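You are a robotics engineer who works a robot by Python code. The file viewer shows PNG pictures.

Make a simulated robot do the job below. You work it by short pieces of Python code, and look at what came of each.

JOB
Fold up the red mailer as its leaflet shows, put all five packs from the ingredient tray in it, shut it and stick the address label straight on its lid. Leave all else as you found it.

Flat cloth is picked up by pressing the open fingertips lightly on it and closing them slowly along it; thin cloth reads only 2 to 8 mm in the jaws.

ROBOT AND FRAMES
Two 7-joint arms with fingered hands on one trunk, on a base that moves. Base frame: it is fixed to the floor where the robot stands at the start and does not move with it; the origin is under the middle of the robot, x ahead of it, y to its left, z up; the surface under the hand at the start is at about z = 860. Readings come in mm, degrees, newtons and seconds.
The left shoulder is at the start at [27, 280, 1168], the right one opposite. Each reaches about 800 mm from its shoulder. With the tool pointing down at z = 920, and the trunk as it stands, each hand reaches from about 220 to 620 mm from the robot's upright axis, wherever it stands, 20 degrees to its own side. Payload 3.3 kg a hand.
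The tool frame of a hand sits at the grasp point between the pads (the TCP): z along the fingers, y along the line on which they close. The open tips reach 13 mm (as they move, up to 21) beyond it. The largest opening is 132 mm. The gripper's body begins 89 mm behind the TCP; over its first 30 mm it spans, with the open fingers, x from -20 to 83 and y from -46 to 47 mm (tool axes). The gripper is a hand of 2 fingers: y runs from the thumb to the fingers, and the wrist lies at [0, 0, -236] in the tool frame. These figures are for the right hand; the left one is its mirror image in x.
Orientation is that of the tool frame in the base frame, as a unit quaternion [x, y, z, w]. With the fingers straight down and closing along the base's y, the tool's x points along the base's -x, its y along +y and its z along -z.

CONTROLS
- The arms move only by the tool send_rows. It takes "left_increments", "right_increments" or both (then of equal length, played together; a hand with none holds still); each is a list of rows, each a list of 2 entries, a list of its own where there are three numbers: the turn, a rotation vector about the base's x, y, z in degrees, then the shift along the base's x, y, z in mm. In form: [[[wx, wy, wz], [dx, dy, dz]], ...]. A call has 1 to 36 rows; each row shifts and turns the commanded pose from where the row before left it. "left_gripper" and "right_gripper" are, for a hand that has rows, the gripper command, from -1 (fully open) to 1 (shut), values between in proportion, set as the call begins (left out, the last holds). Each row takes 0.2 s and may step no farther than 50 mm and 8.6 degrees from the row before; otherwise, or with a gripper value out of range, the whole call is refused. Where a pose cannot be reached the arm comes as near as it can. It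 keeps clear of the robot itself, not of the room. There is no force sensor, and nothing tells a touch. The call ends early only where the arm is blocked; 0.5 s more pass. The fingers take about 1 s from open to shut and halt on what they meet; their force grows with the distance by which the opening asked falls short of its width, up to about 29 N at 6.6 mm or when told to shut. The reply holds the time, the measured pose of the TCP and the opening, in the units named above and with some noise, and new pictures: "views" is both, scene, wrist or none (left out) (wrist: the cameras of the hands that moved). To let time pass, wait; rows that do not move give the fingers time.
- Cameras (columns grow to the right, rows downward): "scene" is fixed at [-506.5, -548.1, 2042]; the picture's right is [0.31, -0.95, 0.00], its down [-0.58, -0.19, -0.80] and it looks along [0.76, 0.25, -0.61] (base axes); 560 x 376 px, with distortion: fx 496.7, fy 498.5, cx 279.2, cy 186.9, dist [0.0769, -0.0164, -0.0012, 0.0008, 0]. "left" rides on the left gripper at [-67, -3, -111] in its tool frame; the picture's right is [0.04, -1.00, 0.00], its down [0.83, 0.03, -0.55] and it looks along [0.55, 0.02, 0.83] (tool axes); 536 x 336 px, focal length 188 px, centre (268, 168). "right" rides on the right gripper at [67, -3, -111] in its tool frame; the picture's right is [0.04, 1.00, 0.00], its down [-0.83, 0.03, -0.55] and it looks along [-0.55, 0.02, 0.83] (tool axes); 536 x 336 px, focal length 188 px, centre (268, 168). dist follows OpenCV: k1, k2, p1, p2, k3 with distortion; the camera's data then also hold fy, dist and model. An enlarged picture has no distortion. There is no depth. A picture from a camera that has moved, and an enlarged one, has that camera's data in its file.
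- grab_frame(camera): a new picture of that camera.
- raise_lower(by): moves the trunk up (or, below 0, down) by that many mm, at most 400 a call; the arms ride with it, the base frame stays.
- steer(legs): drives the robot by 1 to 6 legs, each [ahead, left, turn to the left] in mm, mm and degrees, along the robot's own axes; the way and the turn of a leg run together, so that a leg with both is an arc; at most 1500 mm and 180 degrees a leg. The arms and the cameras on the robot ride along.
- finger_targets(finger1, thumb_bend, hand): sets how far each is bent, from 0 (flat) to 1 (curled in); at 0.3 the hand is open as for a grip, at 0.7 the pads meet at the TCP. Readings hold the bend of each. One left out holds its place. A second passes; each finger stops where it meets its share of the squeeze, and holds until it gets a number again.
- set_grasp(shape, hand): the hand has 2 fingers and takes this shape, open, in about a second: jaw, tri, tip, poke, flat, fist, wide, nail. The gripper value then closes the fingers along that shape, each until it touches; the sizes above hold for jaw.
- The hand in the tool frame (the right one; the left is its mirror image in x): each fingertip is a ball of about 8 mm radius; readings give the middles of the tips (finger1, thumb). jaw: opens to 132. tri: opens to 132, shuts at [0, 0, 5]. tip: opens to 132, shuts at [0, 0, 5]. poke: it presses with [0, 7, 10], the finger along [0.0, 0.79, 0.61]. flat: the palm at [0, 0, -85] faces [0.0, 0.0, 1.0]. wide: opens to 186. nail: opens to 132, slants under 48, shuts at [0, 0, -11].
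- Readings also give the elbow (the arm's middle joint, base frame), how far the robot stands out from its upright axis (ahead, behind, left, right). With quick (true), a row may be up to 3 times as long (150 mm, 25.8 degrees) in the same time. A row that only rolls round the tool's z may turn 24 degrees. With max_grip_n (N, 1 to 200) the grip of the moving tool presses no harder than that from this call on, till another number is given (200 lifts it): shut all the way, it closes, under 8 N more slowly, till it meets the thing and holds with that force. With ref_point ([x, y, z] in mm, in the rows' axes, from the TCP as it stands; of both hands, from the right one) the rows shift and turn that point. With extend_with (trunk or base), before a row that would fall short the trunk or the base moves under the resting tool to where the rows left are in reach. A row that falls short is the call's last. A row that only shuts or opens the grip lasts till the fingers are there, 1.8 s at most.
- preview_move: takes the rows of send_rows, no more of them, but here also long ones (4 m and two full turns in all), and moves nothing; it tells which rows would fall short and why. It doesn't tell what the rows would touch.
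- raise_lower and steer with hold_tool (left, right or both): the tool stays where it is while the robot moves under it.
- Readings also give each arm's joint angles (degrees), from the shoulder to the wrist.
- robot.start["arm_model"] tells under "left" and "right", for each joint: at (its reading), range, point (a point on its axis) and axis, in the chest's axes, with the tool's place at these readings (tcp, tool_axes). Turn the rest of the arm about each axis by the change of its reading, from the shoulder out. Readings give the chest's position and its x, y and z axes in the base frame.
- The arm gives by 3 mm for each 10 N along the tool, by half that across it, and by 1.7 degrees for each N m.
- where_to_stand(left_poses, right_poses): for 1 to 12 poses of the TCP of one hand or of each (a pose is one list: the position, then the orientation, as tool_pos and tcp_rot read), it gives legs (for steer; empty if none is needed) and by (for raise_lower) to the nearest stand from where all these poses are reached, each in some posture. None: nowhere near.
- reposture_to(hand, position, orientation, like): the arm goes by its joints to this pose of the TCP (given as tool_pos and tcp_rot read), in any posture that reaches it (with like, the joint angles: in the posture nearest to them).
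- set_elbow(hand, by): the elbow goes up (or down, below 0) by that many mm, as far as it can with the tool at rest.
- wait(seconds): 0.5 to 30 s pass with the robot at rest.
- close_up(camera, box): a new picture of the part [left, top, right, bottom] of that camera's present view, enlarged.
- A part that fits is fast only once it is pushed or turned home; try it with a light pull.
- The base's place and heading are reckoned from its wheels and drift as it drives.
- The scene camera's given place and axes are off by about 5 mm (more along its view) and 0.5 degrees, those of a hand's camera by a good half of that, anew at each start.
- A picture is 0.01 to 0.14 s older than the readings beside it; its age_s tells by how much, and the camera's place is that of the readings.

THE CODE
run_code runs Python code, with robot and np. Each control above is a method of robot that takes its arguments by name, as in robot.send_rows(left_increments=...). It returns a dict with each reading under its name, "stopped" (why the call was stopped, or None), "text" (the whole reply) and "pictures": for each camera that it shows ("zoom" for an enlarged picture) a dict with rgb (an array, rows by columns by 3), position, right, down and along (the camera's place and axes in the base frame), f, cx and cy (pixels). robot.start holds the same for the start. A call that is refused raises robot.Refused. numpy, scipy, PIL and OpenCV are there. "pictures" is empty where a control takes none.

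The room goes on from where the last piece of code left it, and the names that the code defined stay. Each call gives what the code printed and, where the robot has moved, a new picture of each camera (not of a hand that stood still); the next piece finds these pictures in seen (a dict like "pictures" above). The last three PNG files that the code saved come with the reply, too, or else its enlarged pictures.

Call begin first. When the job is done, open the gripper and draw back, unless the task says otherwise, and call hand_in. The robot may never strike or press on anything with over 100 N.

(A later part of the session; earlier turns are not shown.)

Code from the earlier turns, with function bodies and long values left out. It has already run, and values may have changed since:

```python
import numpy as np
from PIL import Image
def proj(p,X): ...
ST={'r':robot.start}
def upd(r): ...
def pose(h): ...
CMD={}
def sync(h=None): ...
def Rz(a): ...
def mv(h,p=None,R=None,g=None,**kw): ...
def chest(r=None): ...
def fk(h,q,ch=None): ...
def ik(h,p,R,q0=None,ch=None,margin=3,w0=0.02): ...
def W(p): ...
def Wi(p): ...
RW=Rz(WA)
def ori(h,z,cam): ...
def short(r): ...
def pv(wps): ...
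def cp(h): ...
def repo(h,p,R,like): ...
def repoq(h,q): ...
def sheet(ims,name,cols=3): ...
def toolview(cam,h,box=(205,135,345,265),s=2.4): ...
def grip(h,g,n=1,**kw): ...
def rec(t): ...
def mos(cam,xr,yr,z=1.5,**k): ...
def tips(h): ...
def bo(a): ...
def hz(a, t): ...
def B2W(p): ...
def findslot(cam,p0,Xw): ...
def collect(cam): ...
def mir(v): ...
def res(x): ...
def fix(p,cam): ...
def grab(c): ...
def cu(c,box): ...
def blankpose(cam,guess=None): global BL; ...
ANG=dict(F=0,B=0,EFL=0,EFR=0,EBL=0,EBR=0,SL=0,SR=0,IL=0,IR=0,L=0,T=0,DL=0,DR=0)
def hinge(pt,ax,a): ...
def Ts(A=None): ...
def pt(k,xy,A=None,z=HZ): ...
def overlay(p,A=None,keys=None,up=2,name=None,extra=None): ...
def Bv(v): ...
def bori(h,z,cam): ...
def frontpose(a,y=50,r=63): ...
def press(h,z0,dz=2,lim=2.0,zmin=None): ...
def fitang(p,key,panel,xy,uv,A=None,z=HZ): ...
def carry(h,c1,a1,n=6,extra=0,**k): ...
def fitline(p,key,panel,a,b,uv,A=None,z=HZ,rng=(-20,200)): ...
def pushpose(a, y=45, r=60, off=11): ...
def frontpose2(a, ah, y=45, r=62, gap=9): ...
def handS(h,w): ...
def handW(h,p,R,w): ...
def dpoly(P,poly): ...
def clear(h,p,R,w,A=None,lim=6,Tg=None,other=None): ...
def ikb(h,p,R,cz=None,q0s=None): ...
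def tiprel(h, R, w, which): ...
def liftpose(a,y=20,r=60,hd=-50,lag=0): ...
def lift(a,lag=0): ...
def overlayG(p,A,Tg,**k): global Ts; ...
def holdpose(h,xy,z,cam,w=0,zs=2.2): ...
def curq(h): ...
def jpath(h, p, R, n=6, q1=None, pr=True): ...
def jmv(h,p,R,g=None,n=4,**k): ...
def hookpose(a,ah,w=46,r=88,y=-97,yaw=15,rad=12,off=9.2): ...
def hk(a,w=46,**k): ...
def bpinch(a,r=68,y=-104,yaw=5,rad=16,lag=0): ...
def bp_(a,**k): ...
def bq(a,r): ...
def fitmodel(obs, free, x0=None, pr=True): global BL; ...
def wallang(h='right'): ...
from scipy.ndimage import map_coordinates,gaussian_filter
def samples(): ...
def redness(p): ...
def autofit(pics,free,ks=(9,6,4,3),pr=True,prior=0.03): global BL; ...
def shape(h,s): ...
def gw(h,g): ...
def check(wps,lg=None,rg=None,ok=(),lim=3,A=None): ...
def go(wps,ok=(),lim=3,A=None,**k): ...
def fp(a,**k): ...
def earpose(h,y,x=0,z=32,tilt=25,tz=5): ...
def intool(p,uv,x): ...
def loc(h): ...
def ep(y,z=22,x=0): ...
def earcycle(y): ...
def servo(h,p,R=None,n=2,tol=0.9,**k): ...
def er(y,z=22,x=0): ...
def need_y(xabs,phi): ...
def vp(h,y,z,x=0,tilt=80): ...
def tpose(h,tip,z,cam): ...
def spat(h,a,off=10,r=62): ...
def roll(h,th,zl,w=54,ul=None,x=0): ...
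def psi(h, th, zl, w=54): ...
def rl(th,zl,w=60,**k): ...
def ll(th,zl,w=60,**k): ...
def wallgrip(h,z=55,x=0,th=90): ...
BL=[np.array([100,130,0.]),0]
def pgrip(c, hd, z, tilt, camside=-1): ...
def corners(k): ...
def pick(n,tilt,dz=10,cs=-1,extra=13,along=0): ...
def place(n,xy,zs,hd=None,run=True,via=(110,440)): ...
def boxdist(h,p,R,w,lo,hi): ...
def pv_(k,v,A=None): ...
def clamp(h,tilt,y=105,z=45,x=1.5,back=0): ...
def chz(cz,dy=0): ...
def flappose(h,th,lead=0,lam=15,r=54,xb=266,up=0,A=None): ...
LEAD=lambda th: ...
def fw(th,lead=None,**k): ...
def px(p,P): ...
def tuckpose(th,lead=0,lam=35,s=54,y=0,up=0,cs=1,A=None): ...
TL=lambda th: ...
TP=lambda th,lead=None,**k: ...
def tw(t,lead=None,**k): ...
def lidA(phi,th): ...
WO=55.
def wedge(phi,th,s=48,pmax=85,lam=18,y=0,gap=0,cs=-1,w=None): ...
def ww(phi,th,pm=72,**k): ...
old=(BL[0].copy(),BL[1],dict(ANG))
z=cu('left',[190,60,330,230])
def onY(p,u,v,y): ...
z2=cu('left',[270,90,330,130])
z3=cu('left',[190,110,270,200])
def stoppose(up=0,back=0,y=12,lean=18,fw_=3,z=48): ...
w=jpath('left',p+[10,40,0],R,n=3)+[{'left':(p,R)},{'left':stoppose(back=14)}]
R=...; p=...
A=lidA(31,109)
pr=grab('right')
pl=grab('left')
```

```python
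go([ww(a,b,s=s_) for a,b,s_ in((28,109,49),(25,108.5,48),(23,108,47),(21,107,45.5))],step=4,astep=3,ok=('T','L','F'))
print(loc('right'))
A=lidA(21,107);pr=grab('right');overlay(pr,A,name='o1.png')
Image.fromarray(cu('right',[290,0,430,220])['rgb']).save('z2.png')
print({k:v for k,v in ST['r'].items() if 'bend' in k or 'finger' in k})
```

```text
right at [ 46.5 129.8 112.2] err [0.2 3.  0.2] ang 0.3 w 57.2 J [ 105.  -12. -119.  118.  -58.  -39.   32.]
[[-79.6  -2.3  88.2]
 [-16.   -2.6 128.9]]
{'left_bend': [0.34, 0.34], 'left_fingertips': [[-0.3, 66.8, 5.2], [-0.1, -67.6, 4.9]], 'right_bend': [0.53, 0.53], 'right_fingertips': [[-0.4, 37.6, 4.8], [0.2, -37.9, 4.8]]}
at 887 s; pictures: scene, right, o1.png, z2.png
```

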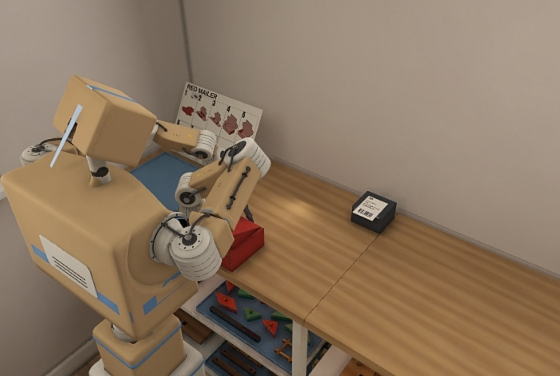

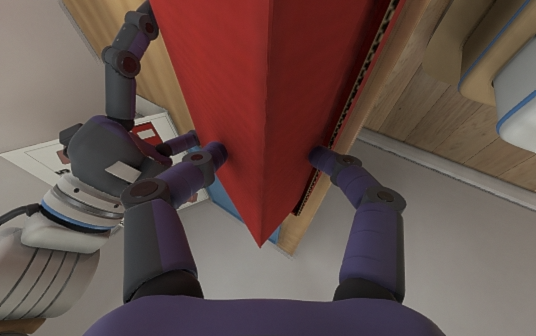

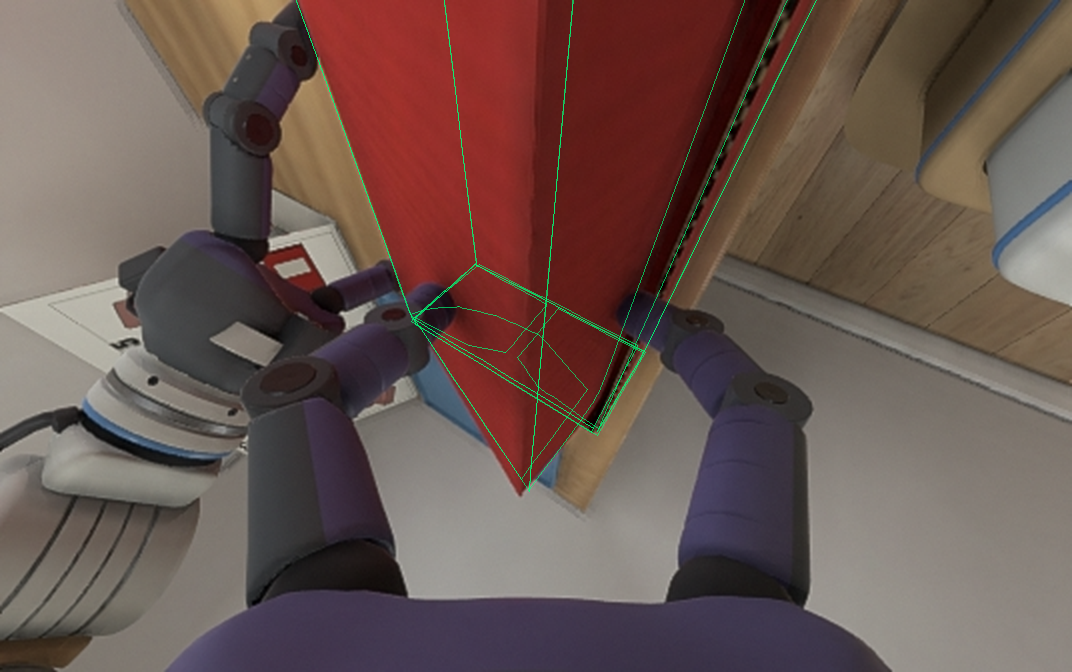

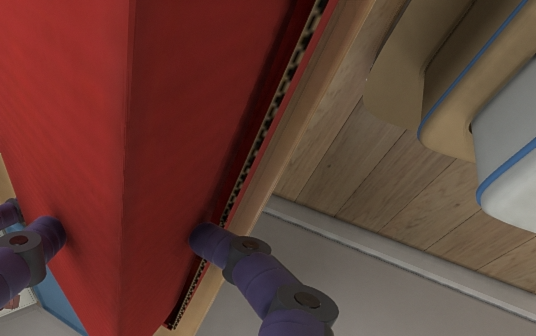

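```python
r=upd(robot.finger_targets(finger1=0.40,hand='right'))
print(r['right_bend'],r['right_fingertips'],loc('right'))
pr=grab('right');overlay(pr,lidA(22,102),name='o1.png')
Image.fromarray(cu('right',[270,100,370,260])['rgb']).save('z2.png')
Image.fromarray(cu('left',[0,140,200,336])['rgb']).save('z3.png')
```

```text
[0.41, 0.52] [[0.0, 55.8, 5.1], [-0.5, -36.5, 4.4]] [[-95.3  -1.9  77.1]
 [-18.1  -1.7 127.7]]
at 890 s; pictures: scene, right, o1.png, z2.png, z3.png
```

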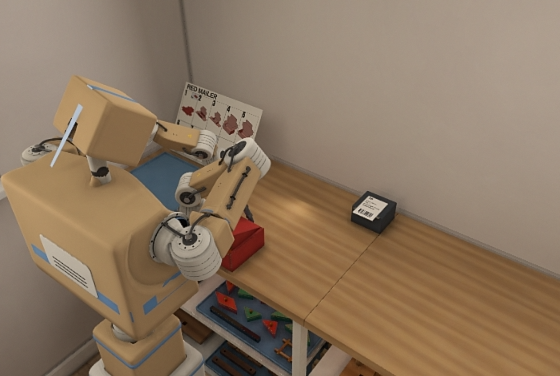

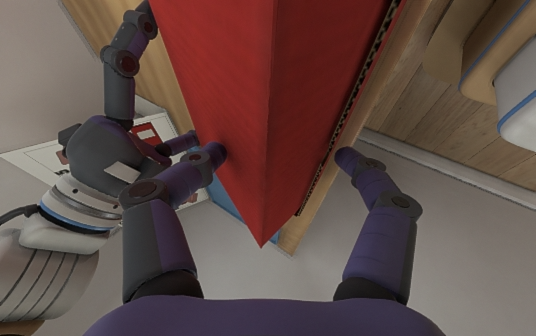

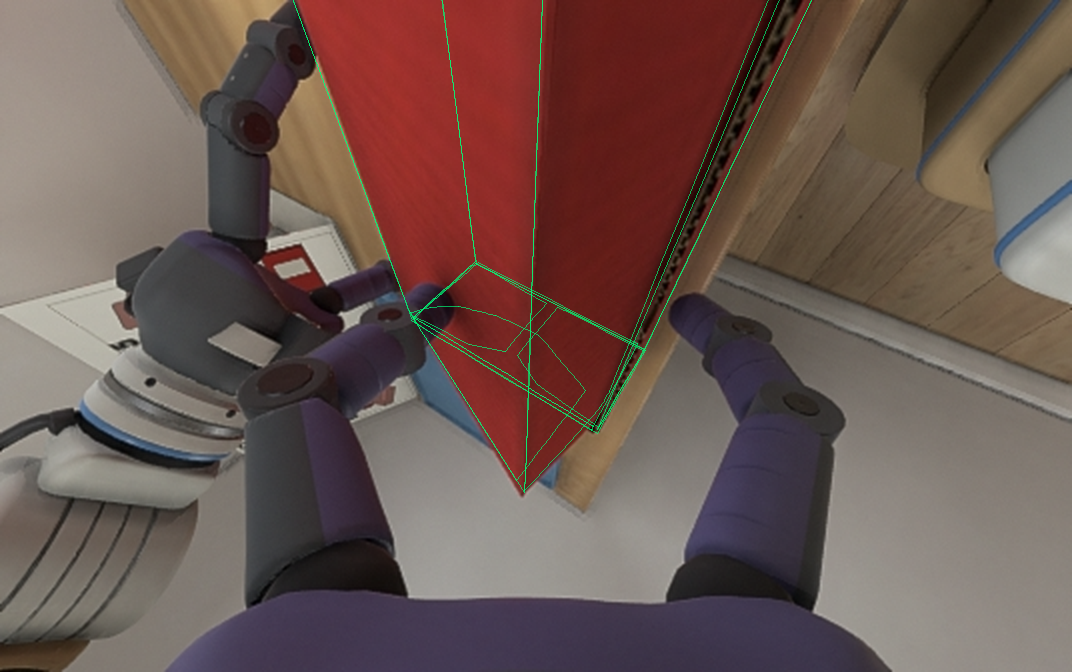

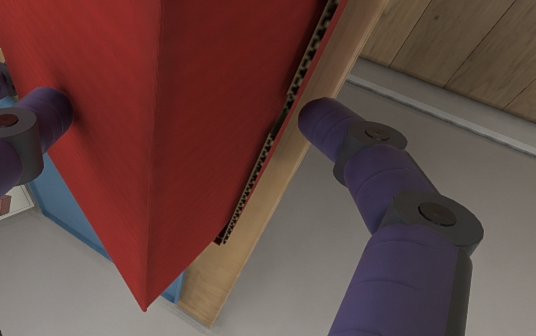

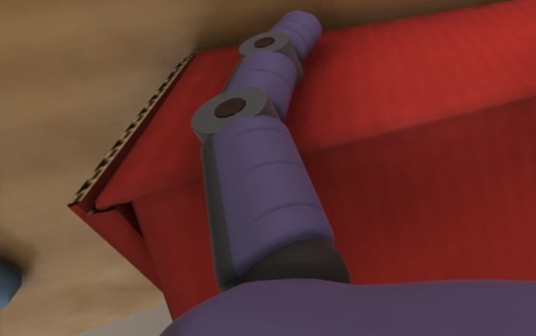

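```python
Bt=np.array([0,-36.5,4.5])
def thumbpose(phi,pitch,a=109,off=10.6,lam=20,y=-3):
    f=np.radians(phi);b=B2W([80-a*np.cos(f)+off*np.sin(f),y,78.7+a*np.sin(f)+off*np.cos(f)])
    q=np.radians(pitch);l=np.radians(lam);d=Bv([np.cos(q),0,-np.sin(q)])*np.cos(l)+Bv([0,1,0])*np.sin(l);R=ori('right',d,Bv([0,-1,0]))
    return b-(RW.inv()*R).apply(Bt)+np.array([0.5,-2,-0.5]),R
print(thumbpose(20.9,54)[0],cp('right'),np.degrees((thumbpose(20.9,54)[1]*CMD['right'][1].inv()).magnitude()))
go([{'right':thumbpose(f,q)} for f,q in((19.5,58),(17,63),(14,68),(11,72),(8,75))],step=4,astep=3,ok='all')
print(loc('right'),ST['r']['right_fingertips'])
pr=grab('right');overlay(pr,lidA(8,97),name='o1.png')
Image.fromarray(cu('scene',[170,170,290,280])['rgb']).save('z.png')
```

```text
[ 47.2 127.5 109. ] [ 46.3 126.8 112. ] 3.4999999999999973
right at [ 33.8 131.8  96.7] err [-0.7  4.  -1.8] ang 0.1 w 80.5 J [ 102.   -2. -115.  110.  -49.  -19.   18.]
[[-115.7   -0.7   77.6]
 [ -23.7   -0.9  102.7]] [[0.0, 55.8, 5.1], [-0.2, -39.6, 4.8]]
at 892 s; pictures: scene, right, o1.png, z.png
```

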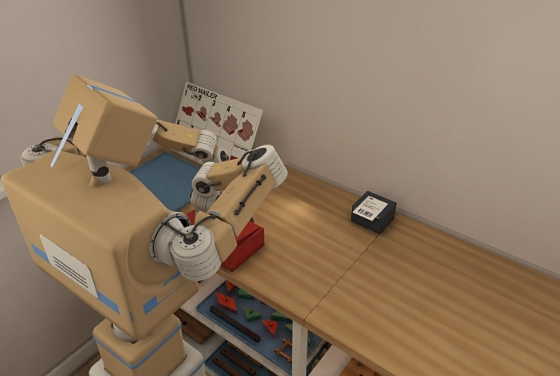

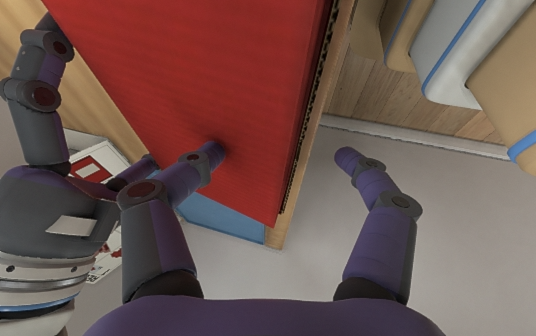

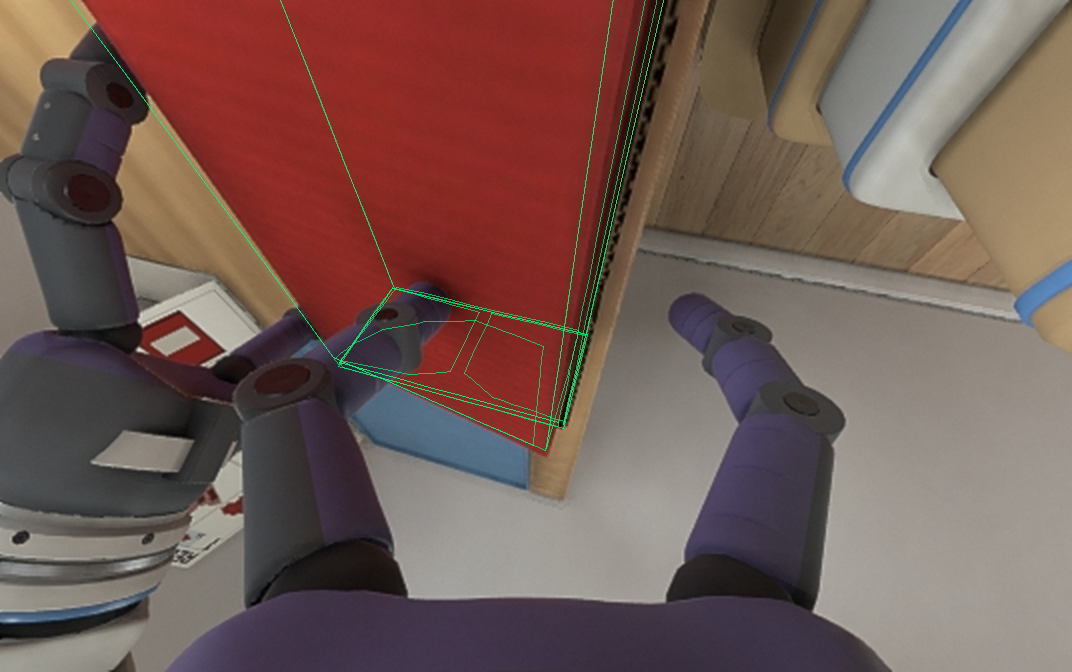

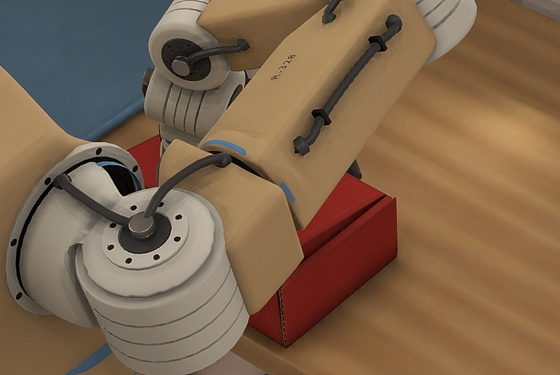

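```python
go([{'right':thumbpose(f,q)} for f,q in((5.5,77),(3,79),(0.5,80))],step=3,astep=3,ok='all')
print(loc('right'),ST['r']['right_fingertips'])
pr=grab('right');overlay(pr,lidA(0,90),name='o1.png')
Image.fromarray(cu('scene',[170,170,290,280])['rgb']).save('z.png')
```

```text
right at [ 31.2 131.7  86.1] err [-0.6  3.8 -1.5] ang 0.2 w 79.3 J [ 100.   -1. -115.  106.  -47.  -13.   14.]
[[-119.8   -0.9   71.5]
 [ -27.6   -1.2   89.4]] [[0.0, 55.8, 5.1], [-0.3, -38.1, 3.8]]
at 893 s; pictures: scene, right, o1.png, z.png
```

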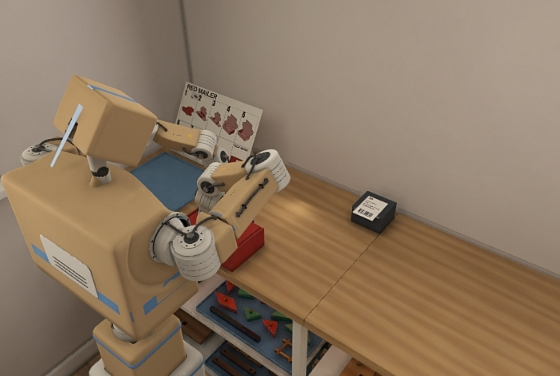

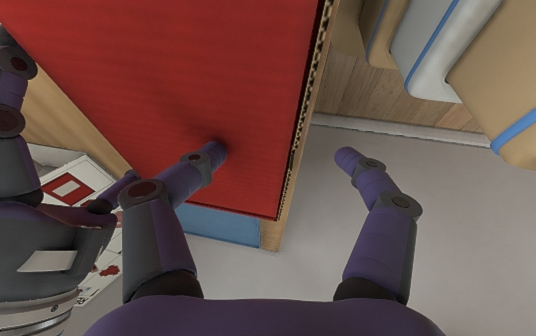

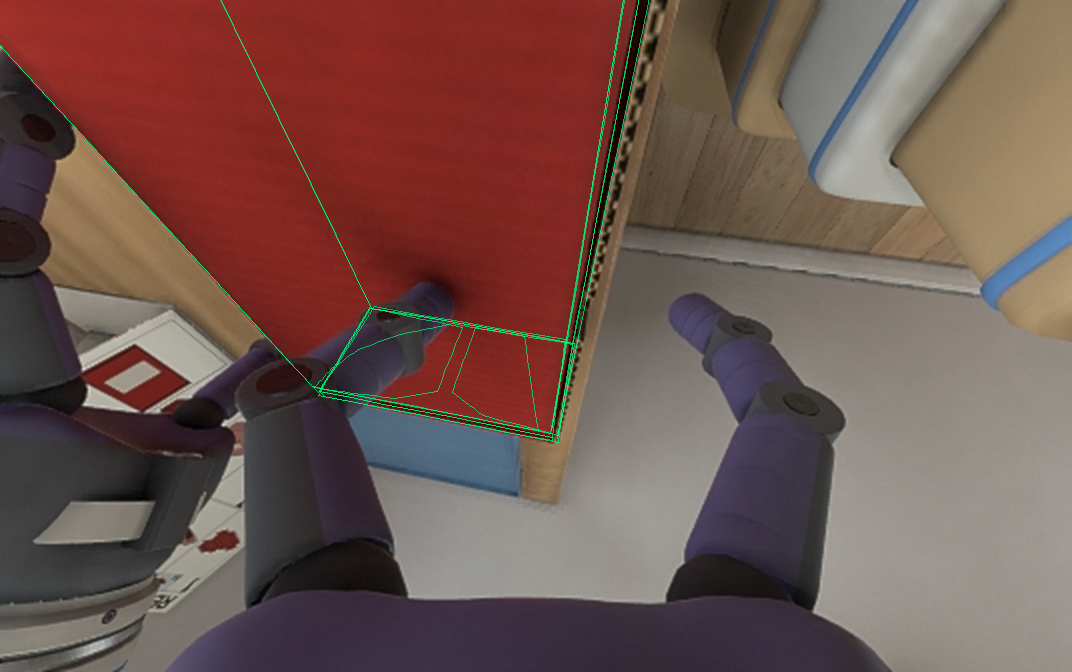

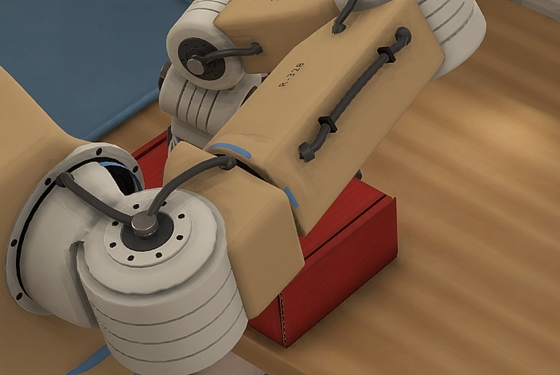

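```python
ANG.update(lidA(0,90))
go([{'left':stoppose(back=16)}],step=6,ok=('B','L','S','R','I','E','D'))
p,R=stoppose(back=16,up=80);go([{'left':(p,R)}],step=20)
VL2=(np.array([60,350,130.]),ori('left',[0.15,-0.6,-0.8],[0,1,0]))
w=jpath('left',*VL2,n=3)
for x in w[:-1]: x['left']=(x['left'][0]+[25,15,15],x['left'][1])
print(check(w,lim=15));go(w,lg=-1,lim=10)
a=cu('left',[170,60,370,230])
mv('right',cp('right')+[0,0,-3],step=2,ok='all');print(loc('right'),ST['r']['right_fingertips'])
b=cu('left',[170,60,370,230])
mv('right',cp('right')+[0,0,25],step=3,ok='all');print(loc('right'))
c=cu('left',[170,60,370,230])
sheet([a,b,c],'a.png',2)
```

```text
left at [203.9 145.6  47.3] err [-2.1  4.1 -0.7] ang 0.3 w 118.4 J [  91.   -5. -128.   46.  -41.   32. -113.]
left at [201.7 171.1 125.4] err [-1.   4.7  1.4] ang 0.3 w 118.4 J [ 102.    3. -124.   60.  -46.   32. -112.]
jpath left [ 103.   66. -120.  116.  -37.   14.  -43.] e 0.0
{'l SL:ftip': (14.5, 0)}
left at [ 58.9 353.1 127.5] err [-1.1  3.1 -2.5] ang 0.3 w 131.5 J [  89.   69. -102.  116.  -45.   13.  -46.]
right at [ 31.1 132.3  84. ] err [-0.6  4.4 -0.6] ang 0.3 w 78.6 J [ 100.   -1. -115.  106.  -46.  -13.   14.]
[[-119.9   -0.4   69.6]
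 [ -28.5   -1.2   86. ]] [[0.0, 55.8, 5.1], [0.7, -37.0, 4.5]]
right at [ 30.6 131.8 109.9] err [-1.1  3.9  0.3] ang 0.3 w 79.1 J [ 103.    0. -113.  108.  -49.  -11.   16.]
[[-122.1   -0.9   95. ]
 [ -29.1   -1.7  111.9]]
at 904 s; pictures: scene, right, left, a.png
```

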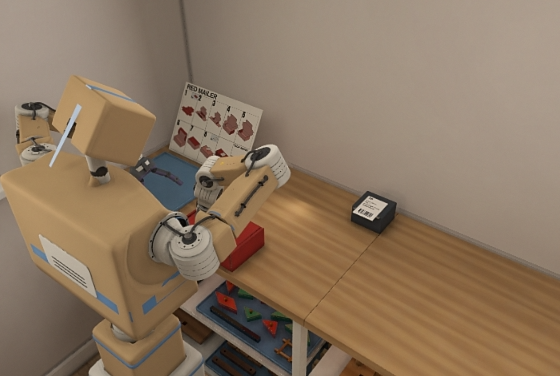

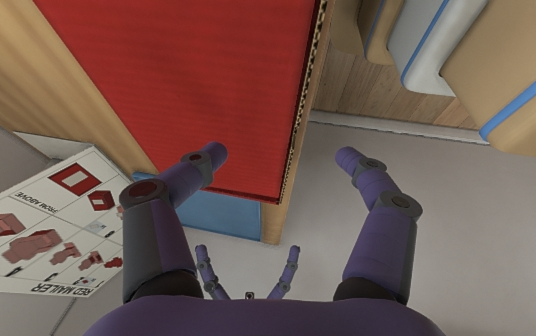

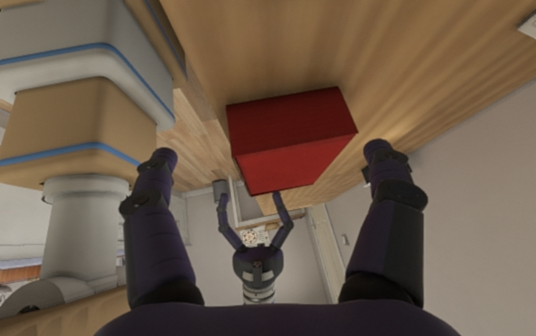

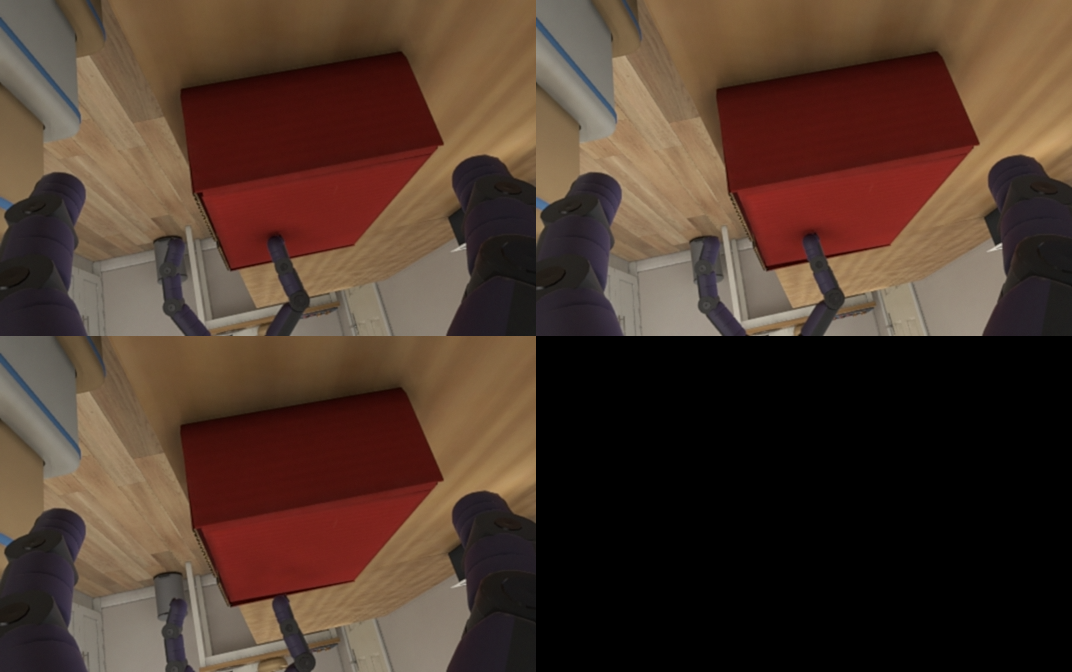

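```python
mv('right',cp('right')+[0,-10,60],step=20,ok='all');grip('right',-1,n=3,max_grip_n=200)
R=ori('right',hz(0,25),[0,0,1]);p=np.array([330,-215,200.])
w=[{'right':([90,-80,200],None)}];go(w)
w=jpath('right',p,R,n=4);pv(w);print(check(w,lim=10))
```

```text
right at [ 29.9 120.2 171.3] err [-1.8  2.3  1.7] ang 0.3 w 79.1 J [ 112.    4. -107.  114.  -52.   -3.   20.]
right at [ 89.4 -77.1 198.6] err [-0.6  2.9 -1.4] ang 0.1 w 131.0 J [ 119.   42. -116.  119.  -52.   10.  -11.]
jpath right [  95.   46. -120.   95.   -8.  -42. -154.] e 0.0
PV: every row is in reach
{}
at 909 s; pictures: scene, right
```

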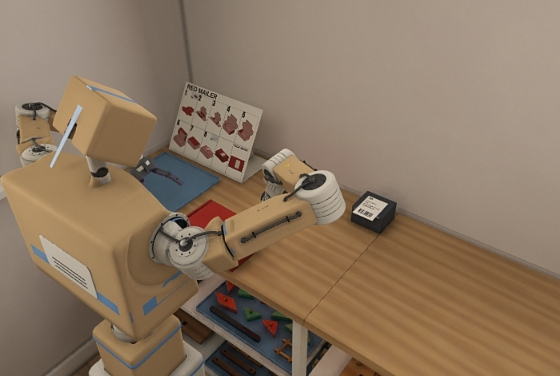

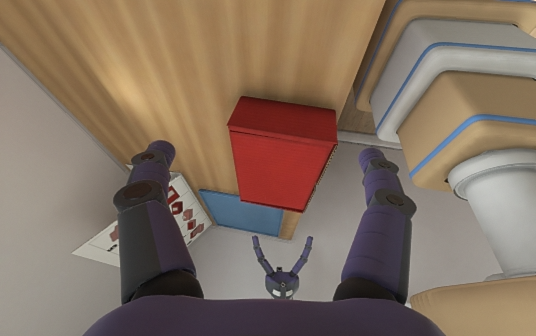

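```python
Image.fromarray(cu('right',[200,80,360,220])['rgb']).save('box.png')
go(w)
v1=grab('right');z1=cu('right',[188,40,348,180])
mv('right',[350,-300,160],ori('right',hz(20,15),[0,0,1]))
v2=grab('right');z2=cu('right',[188,40,348,180])
sheet([v1,v2,z1,z2],'a.png',2)
```

```text
right at [ 331.1 -211.6  198.3] err [ 1.1  3.4 -1.7] ang 0.4 w 131.0 J [ 100.   44. -128.   96.   -8.  -42. -148.]
right at [ 350.2 -296.4  158.5] err [ 0.2  3.6 -1.5] ang 0.4 w 131.0 J [  80.   49. -131.   60.   33.    3. -165.]
at 915 s; pictures: scene, right, box.png, a.png
```

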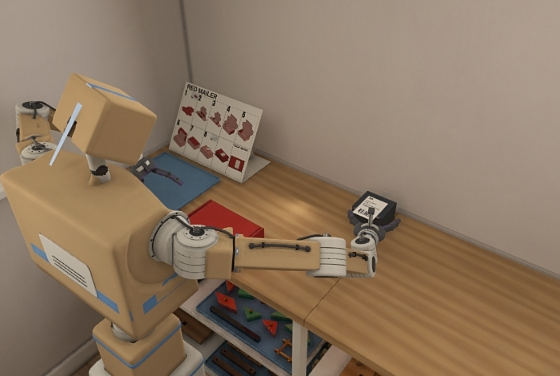

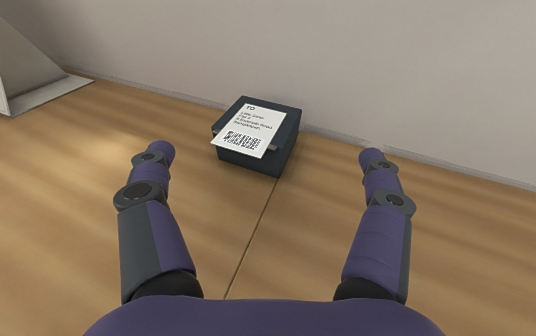

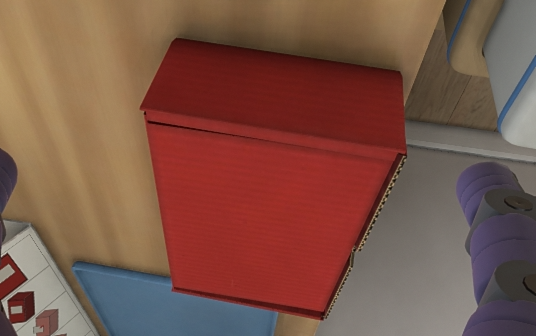

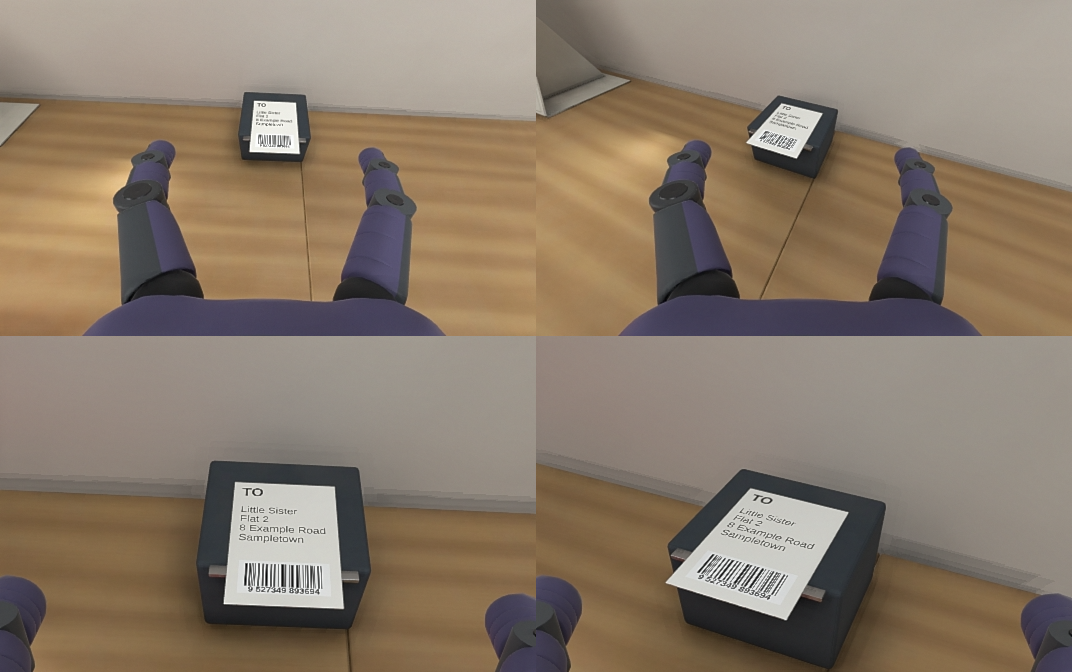

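```python
import cv2
def quad(p,init,w=4):
    g=p['rgb'].astype(float).min(2);init=np.array(init,float);L=[];c=init.mean(0)
    for i in range(4):
        a,b=init[i],init[(i+1)%4];t=(b-a)/np.linalg.norm(b-a);n=np.array([t[1],-t[0]]);n*=np.sign(n@(a-c));P=[]
        for s in np.linspace(.08,.92,30):
            q=a+(b-a)*s;u=np.arange(-w,w+.01,.25);v=map_coordinates(g,[q[1]+u*n[1],q[0]+u*n[0]],order=1);dv=-np.gradient(gaussian_filter(v,2));j=dv.argmax()
            if dv[j]>1.0: P.append(q+u[j]*n)
        P=np.array(P)
        for it in range(3):
            m=P.mean(0);d=np.linalg.svd(P-m)[2];e=np.abs((P-m)@d[1]);P=P[e<max(0.5,2*np.median(e))]
        L.append((d[1],d[1]@m))
    return np.array([np.linalg.solve([L[i-1][0],L[i][0]],[L[i-1][1],L[i][1]]) for i in range(4)])
q1=quad(z1,[(235,146),(335,151),(343,273),(223,268)]);q2=quad(z2,[(215,152),(312,176),(250,284),(130,248)])
print(q1,q2)
def tri2(obs):
    A=np.zeros((3,3));b=np.zeros(3);Ls=[]
    for p,uv in obs:
        o=np.array(p['position']);d=np.array(p['along'])+np.array(p['right'])*(uv[0]-p['cx'])/p['f']+np.array(p['down'])*(uv[1]-p['cy'])/p['f'];d/=np.linalg.norm(d);M=np.eye(3)-np.outer(d,d);A+=M;b+=M@o;Ls.append((M,o))
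    x=np.linalg.solve(A,b);return Wi(x),max(np.linalg.norm(M@(x-o)) for M,o in Ls)
LC=[]
for a,b in zip(q1,q2): x,e=tri2([(z1,a),(z2,b)]);LC.append(x);print(x,round(e,2))
LC=np.array(LC);print([np.linalg.norm(LC[i]-LC[i-1]) for i in range(4)])
for n,a,b in(('bar L',(209,232),(138,214)),('bar R',(358,237),(289,255)),('blk far L',(211,126),(207,134)),('blk far R',(358,132),(348,167))): print(n,tri2([(z1,a),(z2,b)]))
```

```text
[[234.5 145.6]
 [334.3 150. ]
 [343.4 272.4]
 [223.1 267.7]] [[214.  151.6]
 [312.4 175.8]
 [249.8 283.8]
 [128.4 246.5]]
[ 536.9 -187.1   78. ] 0.02
[ 536.9 -262.7   77.4] 0.05
[ 423.2 -261.8   77.5] 0.15
[ 423.4 -186.1   78.1] 0.11
[np.float64(113.55620112775962), np.float64(75.62477059126616), np.float64(113.70294154115925), np.float64(75.69195949723951)]
bar L (array([ 452.1, -174.9,   77.6]), np.float64(0.11577555498375854))
bar R (array([ 453.4, -273.9,   76.9]), np.float64(0.23836668704626077))
blk far L (array([ 566.2, -166.7,   72.5]), np.float64(0.46391256582943413))
blk far R (array([ 559.9, -282.9,   76.5]), np.float64(0.16351699737289108))
at 915 s; pictures: none, as the robot has not moved
```

```python
R=ori('left',hz(0,60),[-1,0,0]);w=[{'left':([70,380,200],None)}];go(w)
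w=jpath('left',[240,400,170],R,n=3);pv(w);go(w,lim=10)
pl=grab('left');Image.fromarray(pl['rgb']).rotate(180).resize((1072,672)).save('a.png')
```

```text
left at [ 67.6 380.3 197.3] err [-2.4  0.3 -2.7] ang 0.2 w 131.5 J [ 99.  72. -97. 114. -57.  23. -45.]
jpath left [ 105.   38. -111.   93.  -59.  -14.   53.] e 0.0
PV: every row is in reach
left at [235.4 403.8 168.2] err [-4.6  3.8 -1.8] ang 0.4 w 131.5 J [ 95.  42. -95.  95. -68. -20.  49.]
at 920 s; pictures: scene, left, a.png
```

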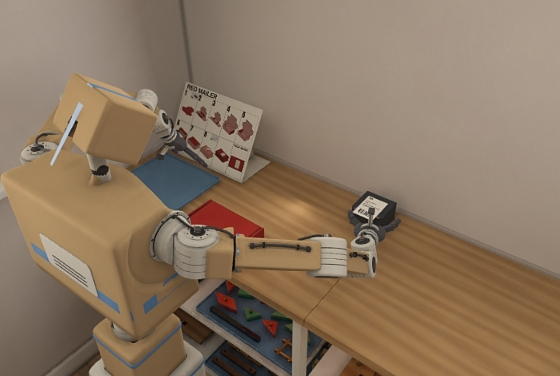

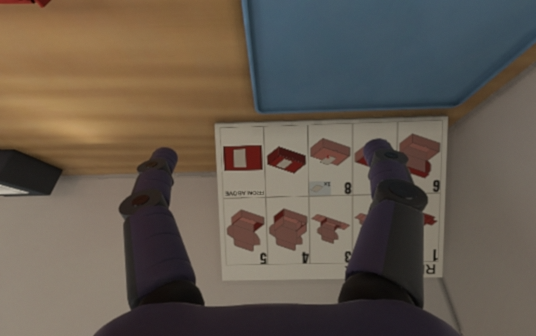

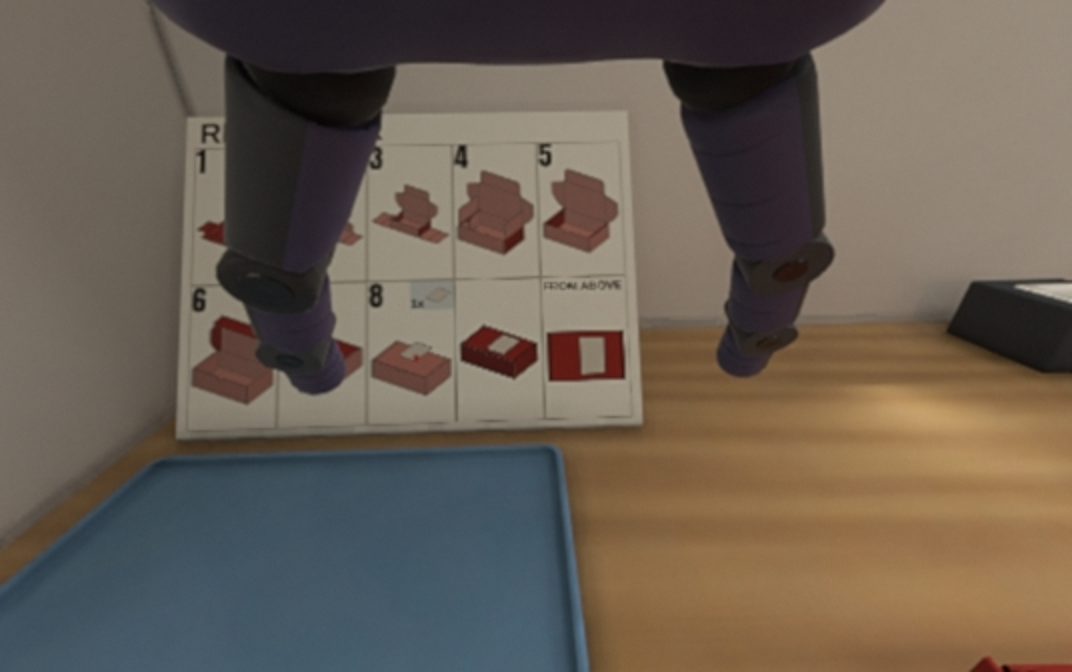

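```python
za=cu('left',[215,130,305,186]);zb=cu('left',[265,130,355,200])
Image.fromarray(za['rgb']).rotate(180).resize((1072,672),Image.BICUBIC).save('a.png')
Image.fromarray(zb['rgb']).rotate(180).resize((1072,672),Image.BICUBIC).save('b.png')
```

```text
at 920 s; pictures: a.png, b.png
```

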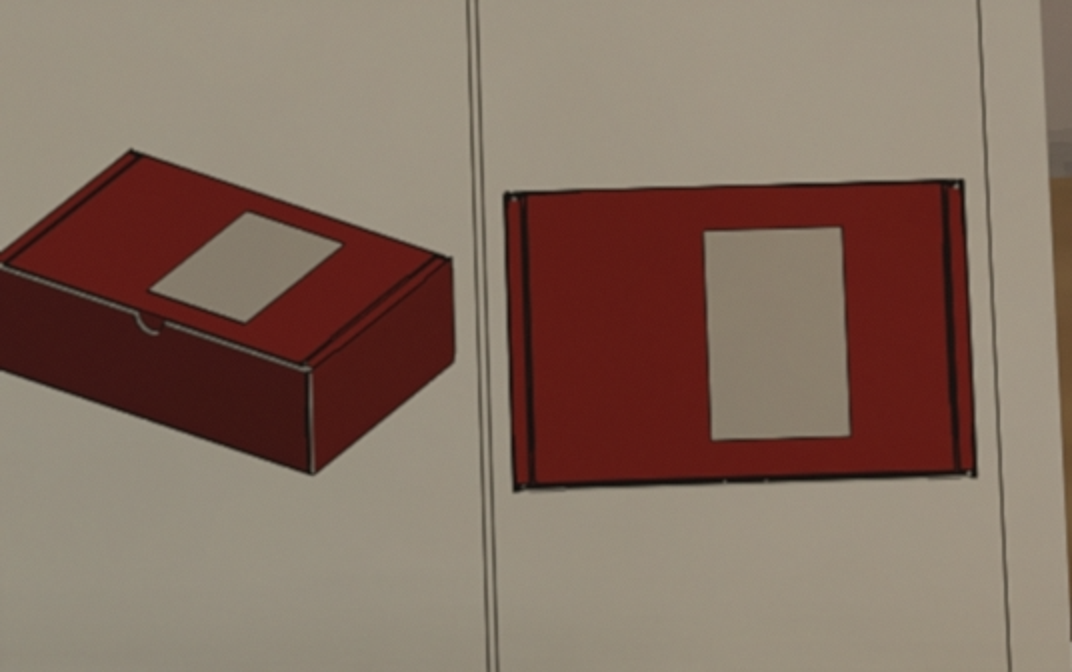

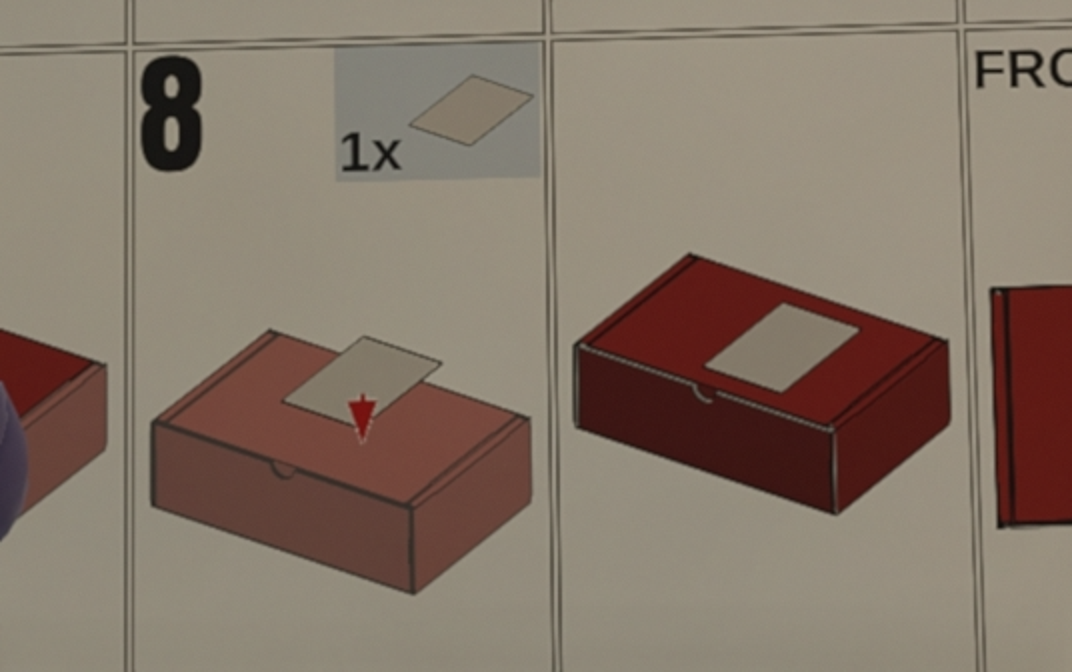

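```python
go([{'left':([110,400,370],None)}],step=40)
LH=-0.45;LZ=77.8
def labgrip(back=0,pitch=3,dz=0,cs=-1):
    c=np.array([423.3,-224.0,LZ+dz])+(12-back)*hz(LH,0);d=hz(LH,pitch);return c-5*d,ori('right',d,[0,cs,0])
for cz in(300,260,220):
    for cs in(-1,1):
        p,R=labgrip(cs=cs);q,e=ik('right',W(p),R,np.array([60,40,-100,60,0,0,-70. if cs<0 else 110]),chz(cz),margin=8,w0=0.01);print(cz,cs,np.round(q),round(e,1),np.round(Wi(fk('right',q,chz(cz))[2][3])))
print(Wi(chest()[0]))
w=jpath('right',[330,-235,270],labgrip()[1],n=3);pv(w)
```

```text
left at [106.4 401.9 367.8] err [-3.6  1.9 -2.2] ang 0.3 w 131.5 J [ 151.   46. -116.  124.  -76.   16.   75.]
300 -1 [  68.   29. -102.   51.   27.  -24.  -90.] 0.0 [ -38. -295.  194.]
300 1 [  68.   29. -102.   51.   27.  -24.   90.] 0.0 [ -38. -295.  194.]
260 -1 [  73.   34. -101.   60.   23.  -28.  -91.] 0.0 [ -39. -315.  178.]
260 1 [  73.   34. -101.   60.   23.  -28.   89.] 0.0 [ -39. -315.  178.]
220 -1 [  78.   37. -100.   66.   18.  -31.  -91.] 0.0 [ -41. -329.  161.]
220 1 [ 78.  37. -99.  66.  18. -31.  89.] 0.0 [ -41. -329.  161.]
[-298.7  102.2  425.4]
jpath right [  74.   53. -104.   97.   34.  -42. -105.] e 0.0
PV: every row is in reach
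at 923 s; pictures: scene, left
```

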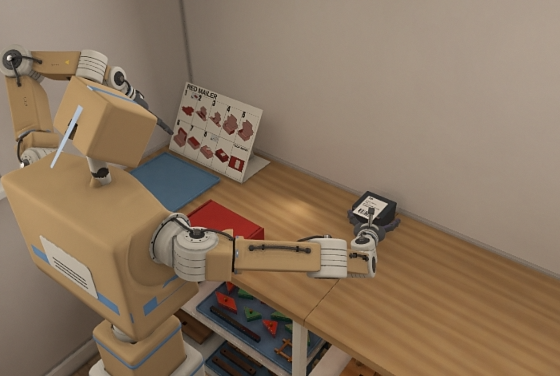

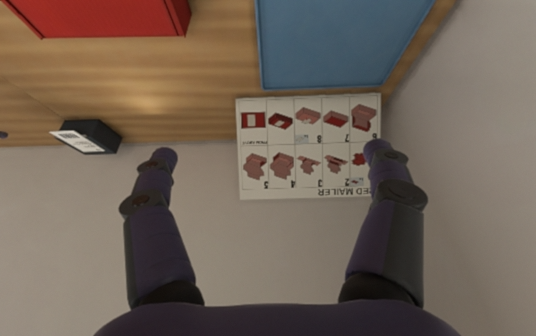

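```python
go(w,rg=1-2*30/132)
upd(robot.raise_lower(by=-140));print(ST['r']['stopped'],Wi(chest()[0]));sync('left');sync('right');print(cp('left'),cp('right'))
p,R=labgrip(back=45);pv([{'right':(p,R)},{'right':labgrip()}])
servo('right',p,R,n=2,step=15)
print(tips('right'))
pr=grab('right');v3=cu('right',[188,100,348,260])
for c in LC: print(np.round(proj(v3,W(c)),1))
Image.fromarray(v3['rgb']).resize((1072,672)).save('a.png')
```

```text
right at [ 329.1 -232.7  268.7] err [-0.9  2.3 -1.3] ang 0.2 w 29.8 J [  72.   53. -101.   99.   34.  -43. -107.]
None [-290.8  102.7  285.3]
[105.5 403.5 230. ] [ 330.8 -232.3  129.2]
PV: every row is in reach
right at [ 382.6 -219.5   77.3] err [-2.7  4.2 -0.8] ang 0.3 w 29.8 J [  53.   40.  -72.   79.   27.  -28. -119.]
right servo at [ 384.7 -223.9   78.2] cmd [ 386.3 -225.3   80.3]
[[ 388.4 -224.4   54.8]
 [ 390.7 -223.7  101. ]]
[[255.8  56.5]]
[[259.4 -64.7]]
[[270.7 -23.8]]
[[262.6 150.2]]
at 931 s; pictures: scene, right, left, a.png
```

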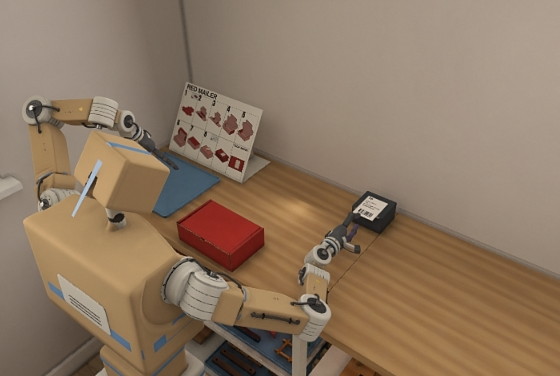

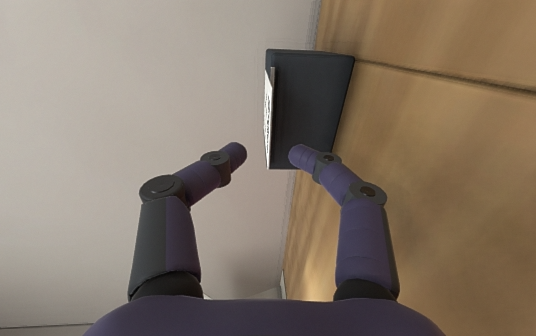

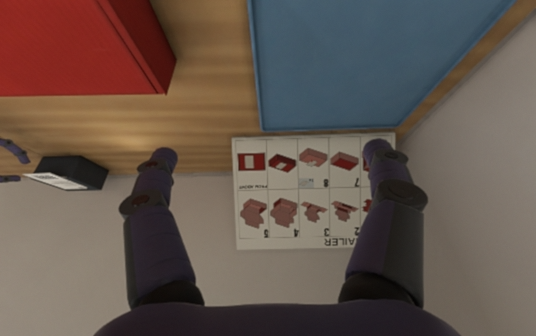

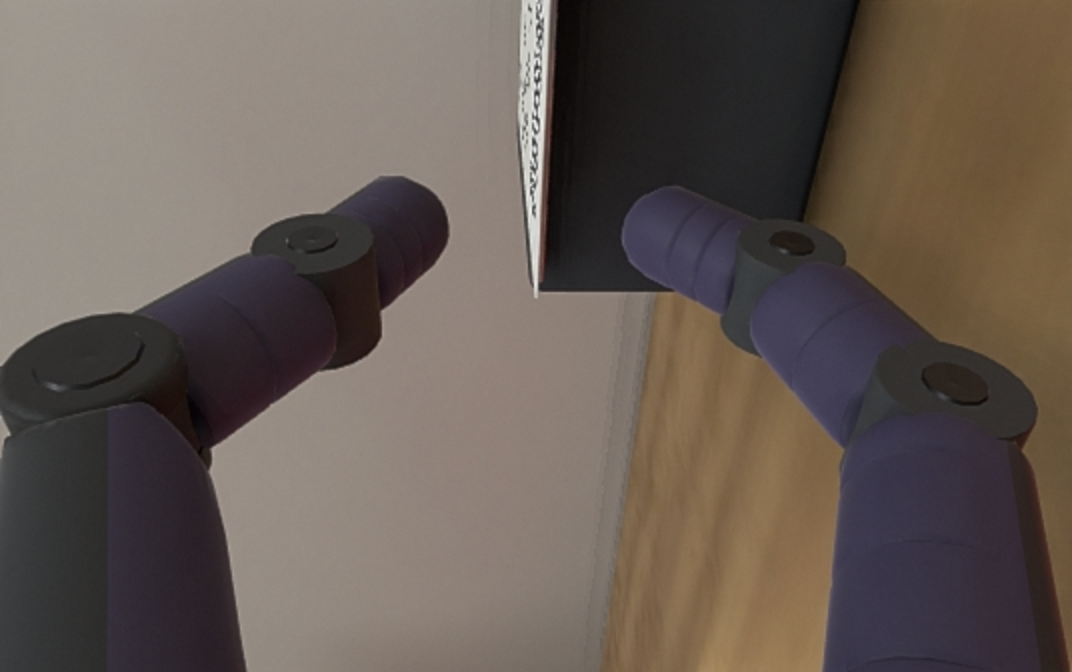

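```python
p,R=labgrip(back=-1,dz=-1.6);off=cp('right')-Wi(pose('right')[0])
mv('right',p+off,R,step=8,ok='all');e=p-Wi(pose('right')[0]);print('e',e)
if np.linalg.norm(e)>1.2: mv('right',cp('right')+e*0.7,ok='all')
print(tips('right'));a=cu('right',[208,90,328,210])
grip('right',1,n=4,max_grip_n=15);print(tips('right'),ST['r']['right_width']);b=cu('right',[208,90,328,210])
sheet([a,b],'a.png',2)
```

```text
right at [ 432.5 -223.6   78.7] err [-0.3  1.9  0.1] ang 0.3 w 29.8 J [  58.   32.  -70.   61.   21.  -20. -115.]
e [-1.2 -0.5 -2.2]
right at [ 430.7 -226.1   76. ] err [-1.3 -0.3 -1. ] ang 0.3 w 29.8 J [  58.   32.  -70.   61.   22.  -20. -115.]
[[ 434.4 -226.5   52.6]
 [ 436.7 -225.9   98.8]]
[[ 435.  -225.4   69.8]
 [ 434.1 -225.4   81.1]] 0.0
at 935 s; pictures: scene, right, a.png
```

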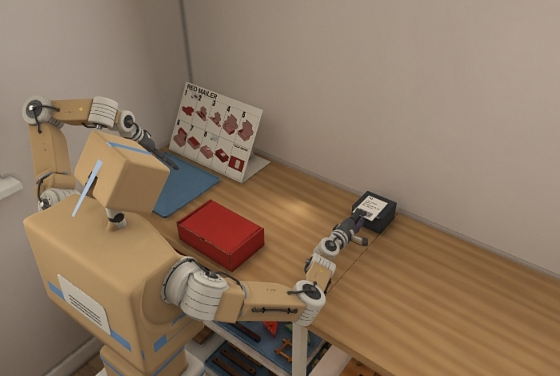

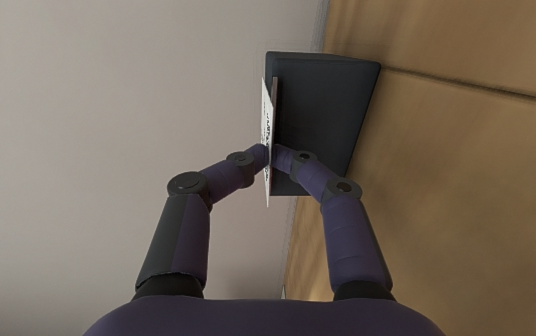

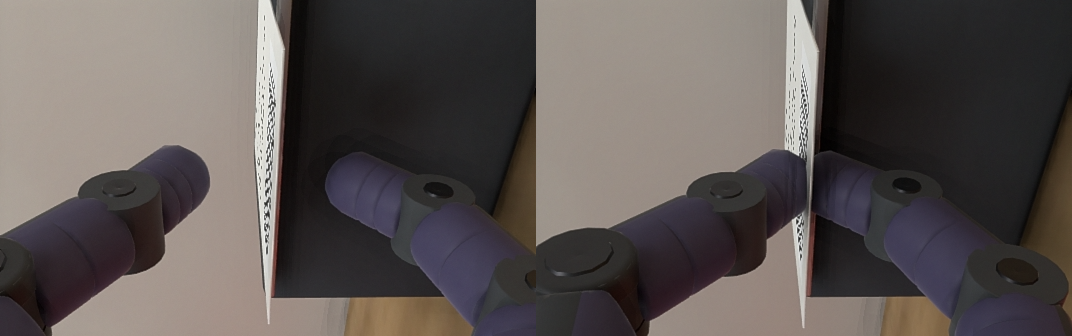

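```python
s0=cu('scene',[335,180,415,240])
mv('right',cp('right')+[-6,0,6],step=2,ok='all');a=grab('right');s1=cu('scene',[335,180,415,240])
print(tips('right'))
sheet([s0,s1,a],'a.png',2)
```

```text
right at [ 423.6 -226.    82. ] err [-2.4 -0.2 -1. ] ang 0.3 w 0.0 J [  57.   34.  -70.   65.   22.  -22. -116.]
[[ 427.9 -225.6   75.6]
 [ 427.1 -225.6   86.9]]
at 937 s; pictures: scene, right, a.png
```

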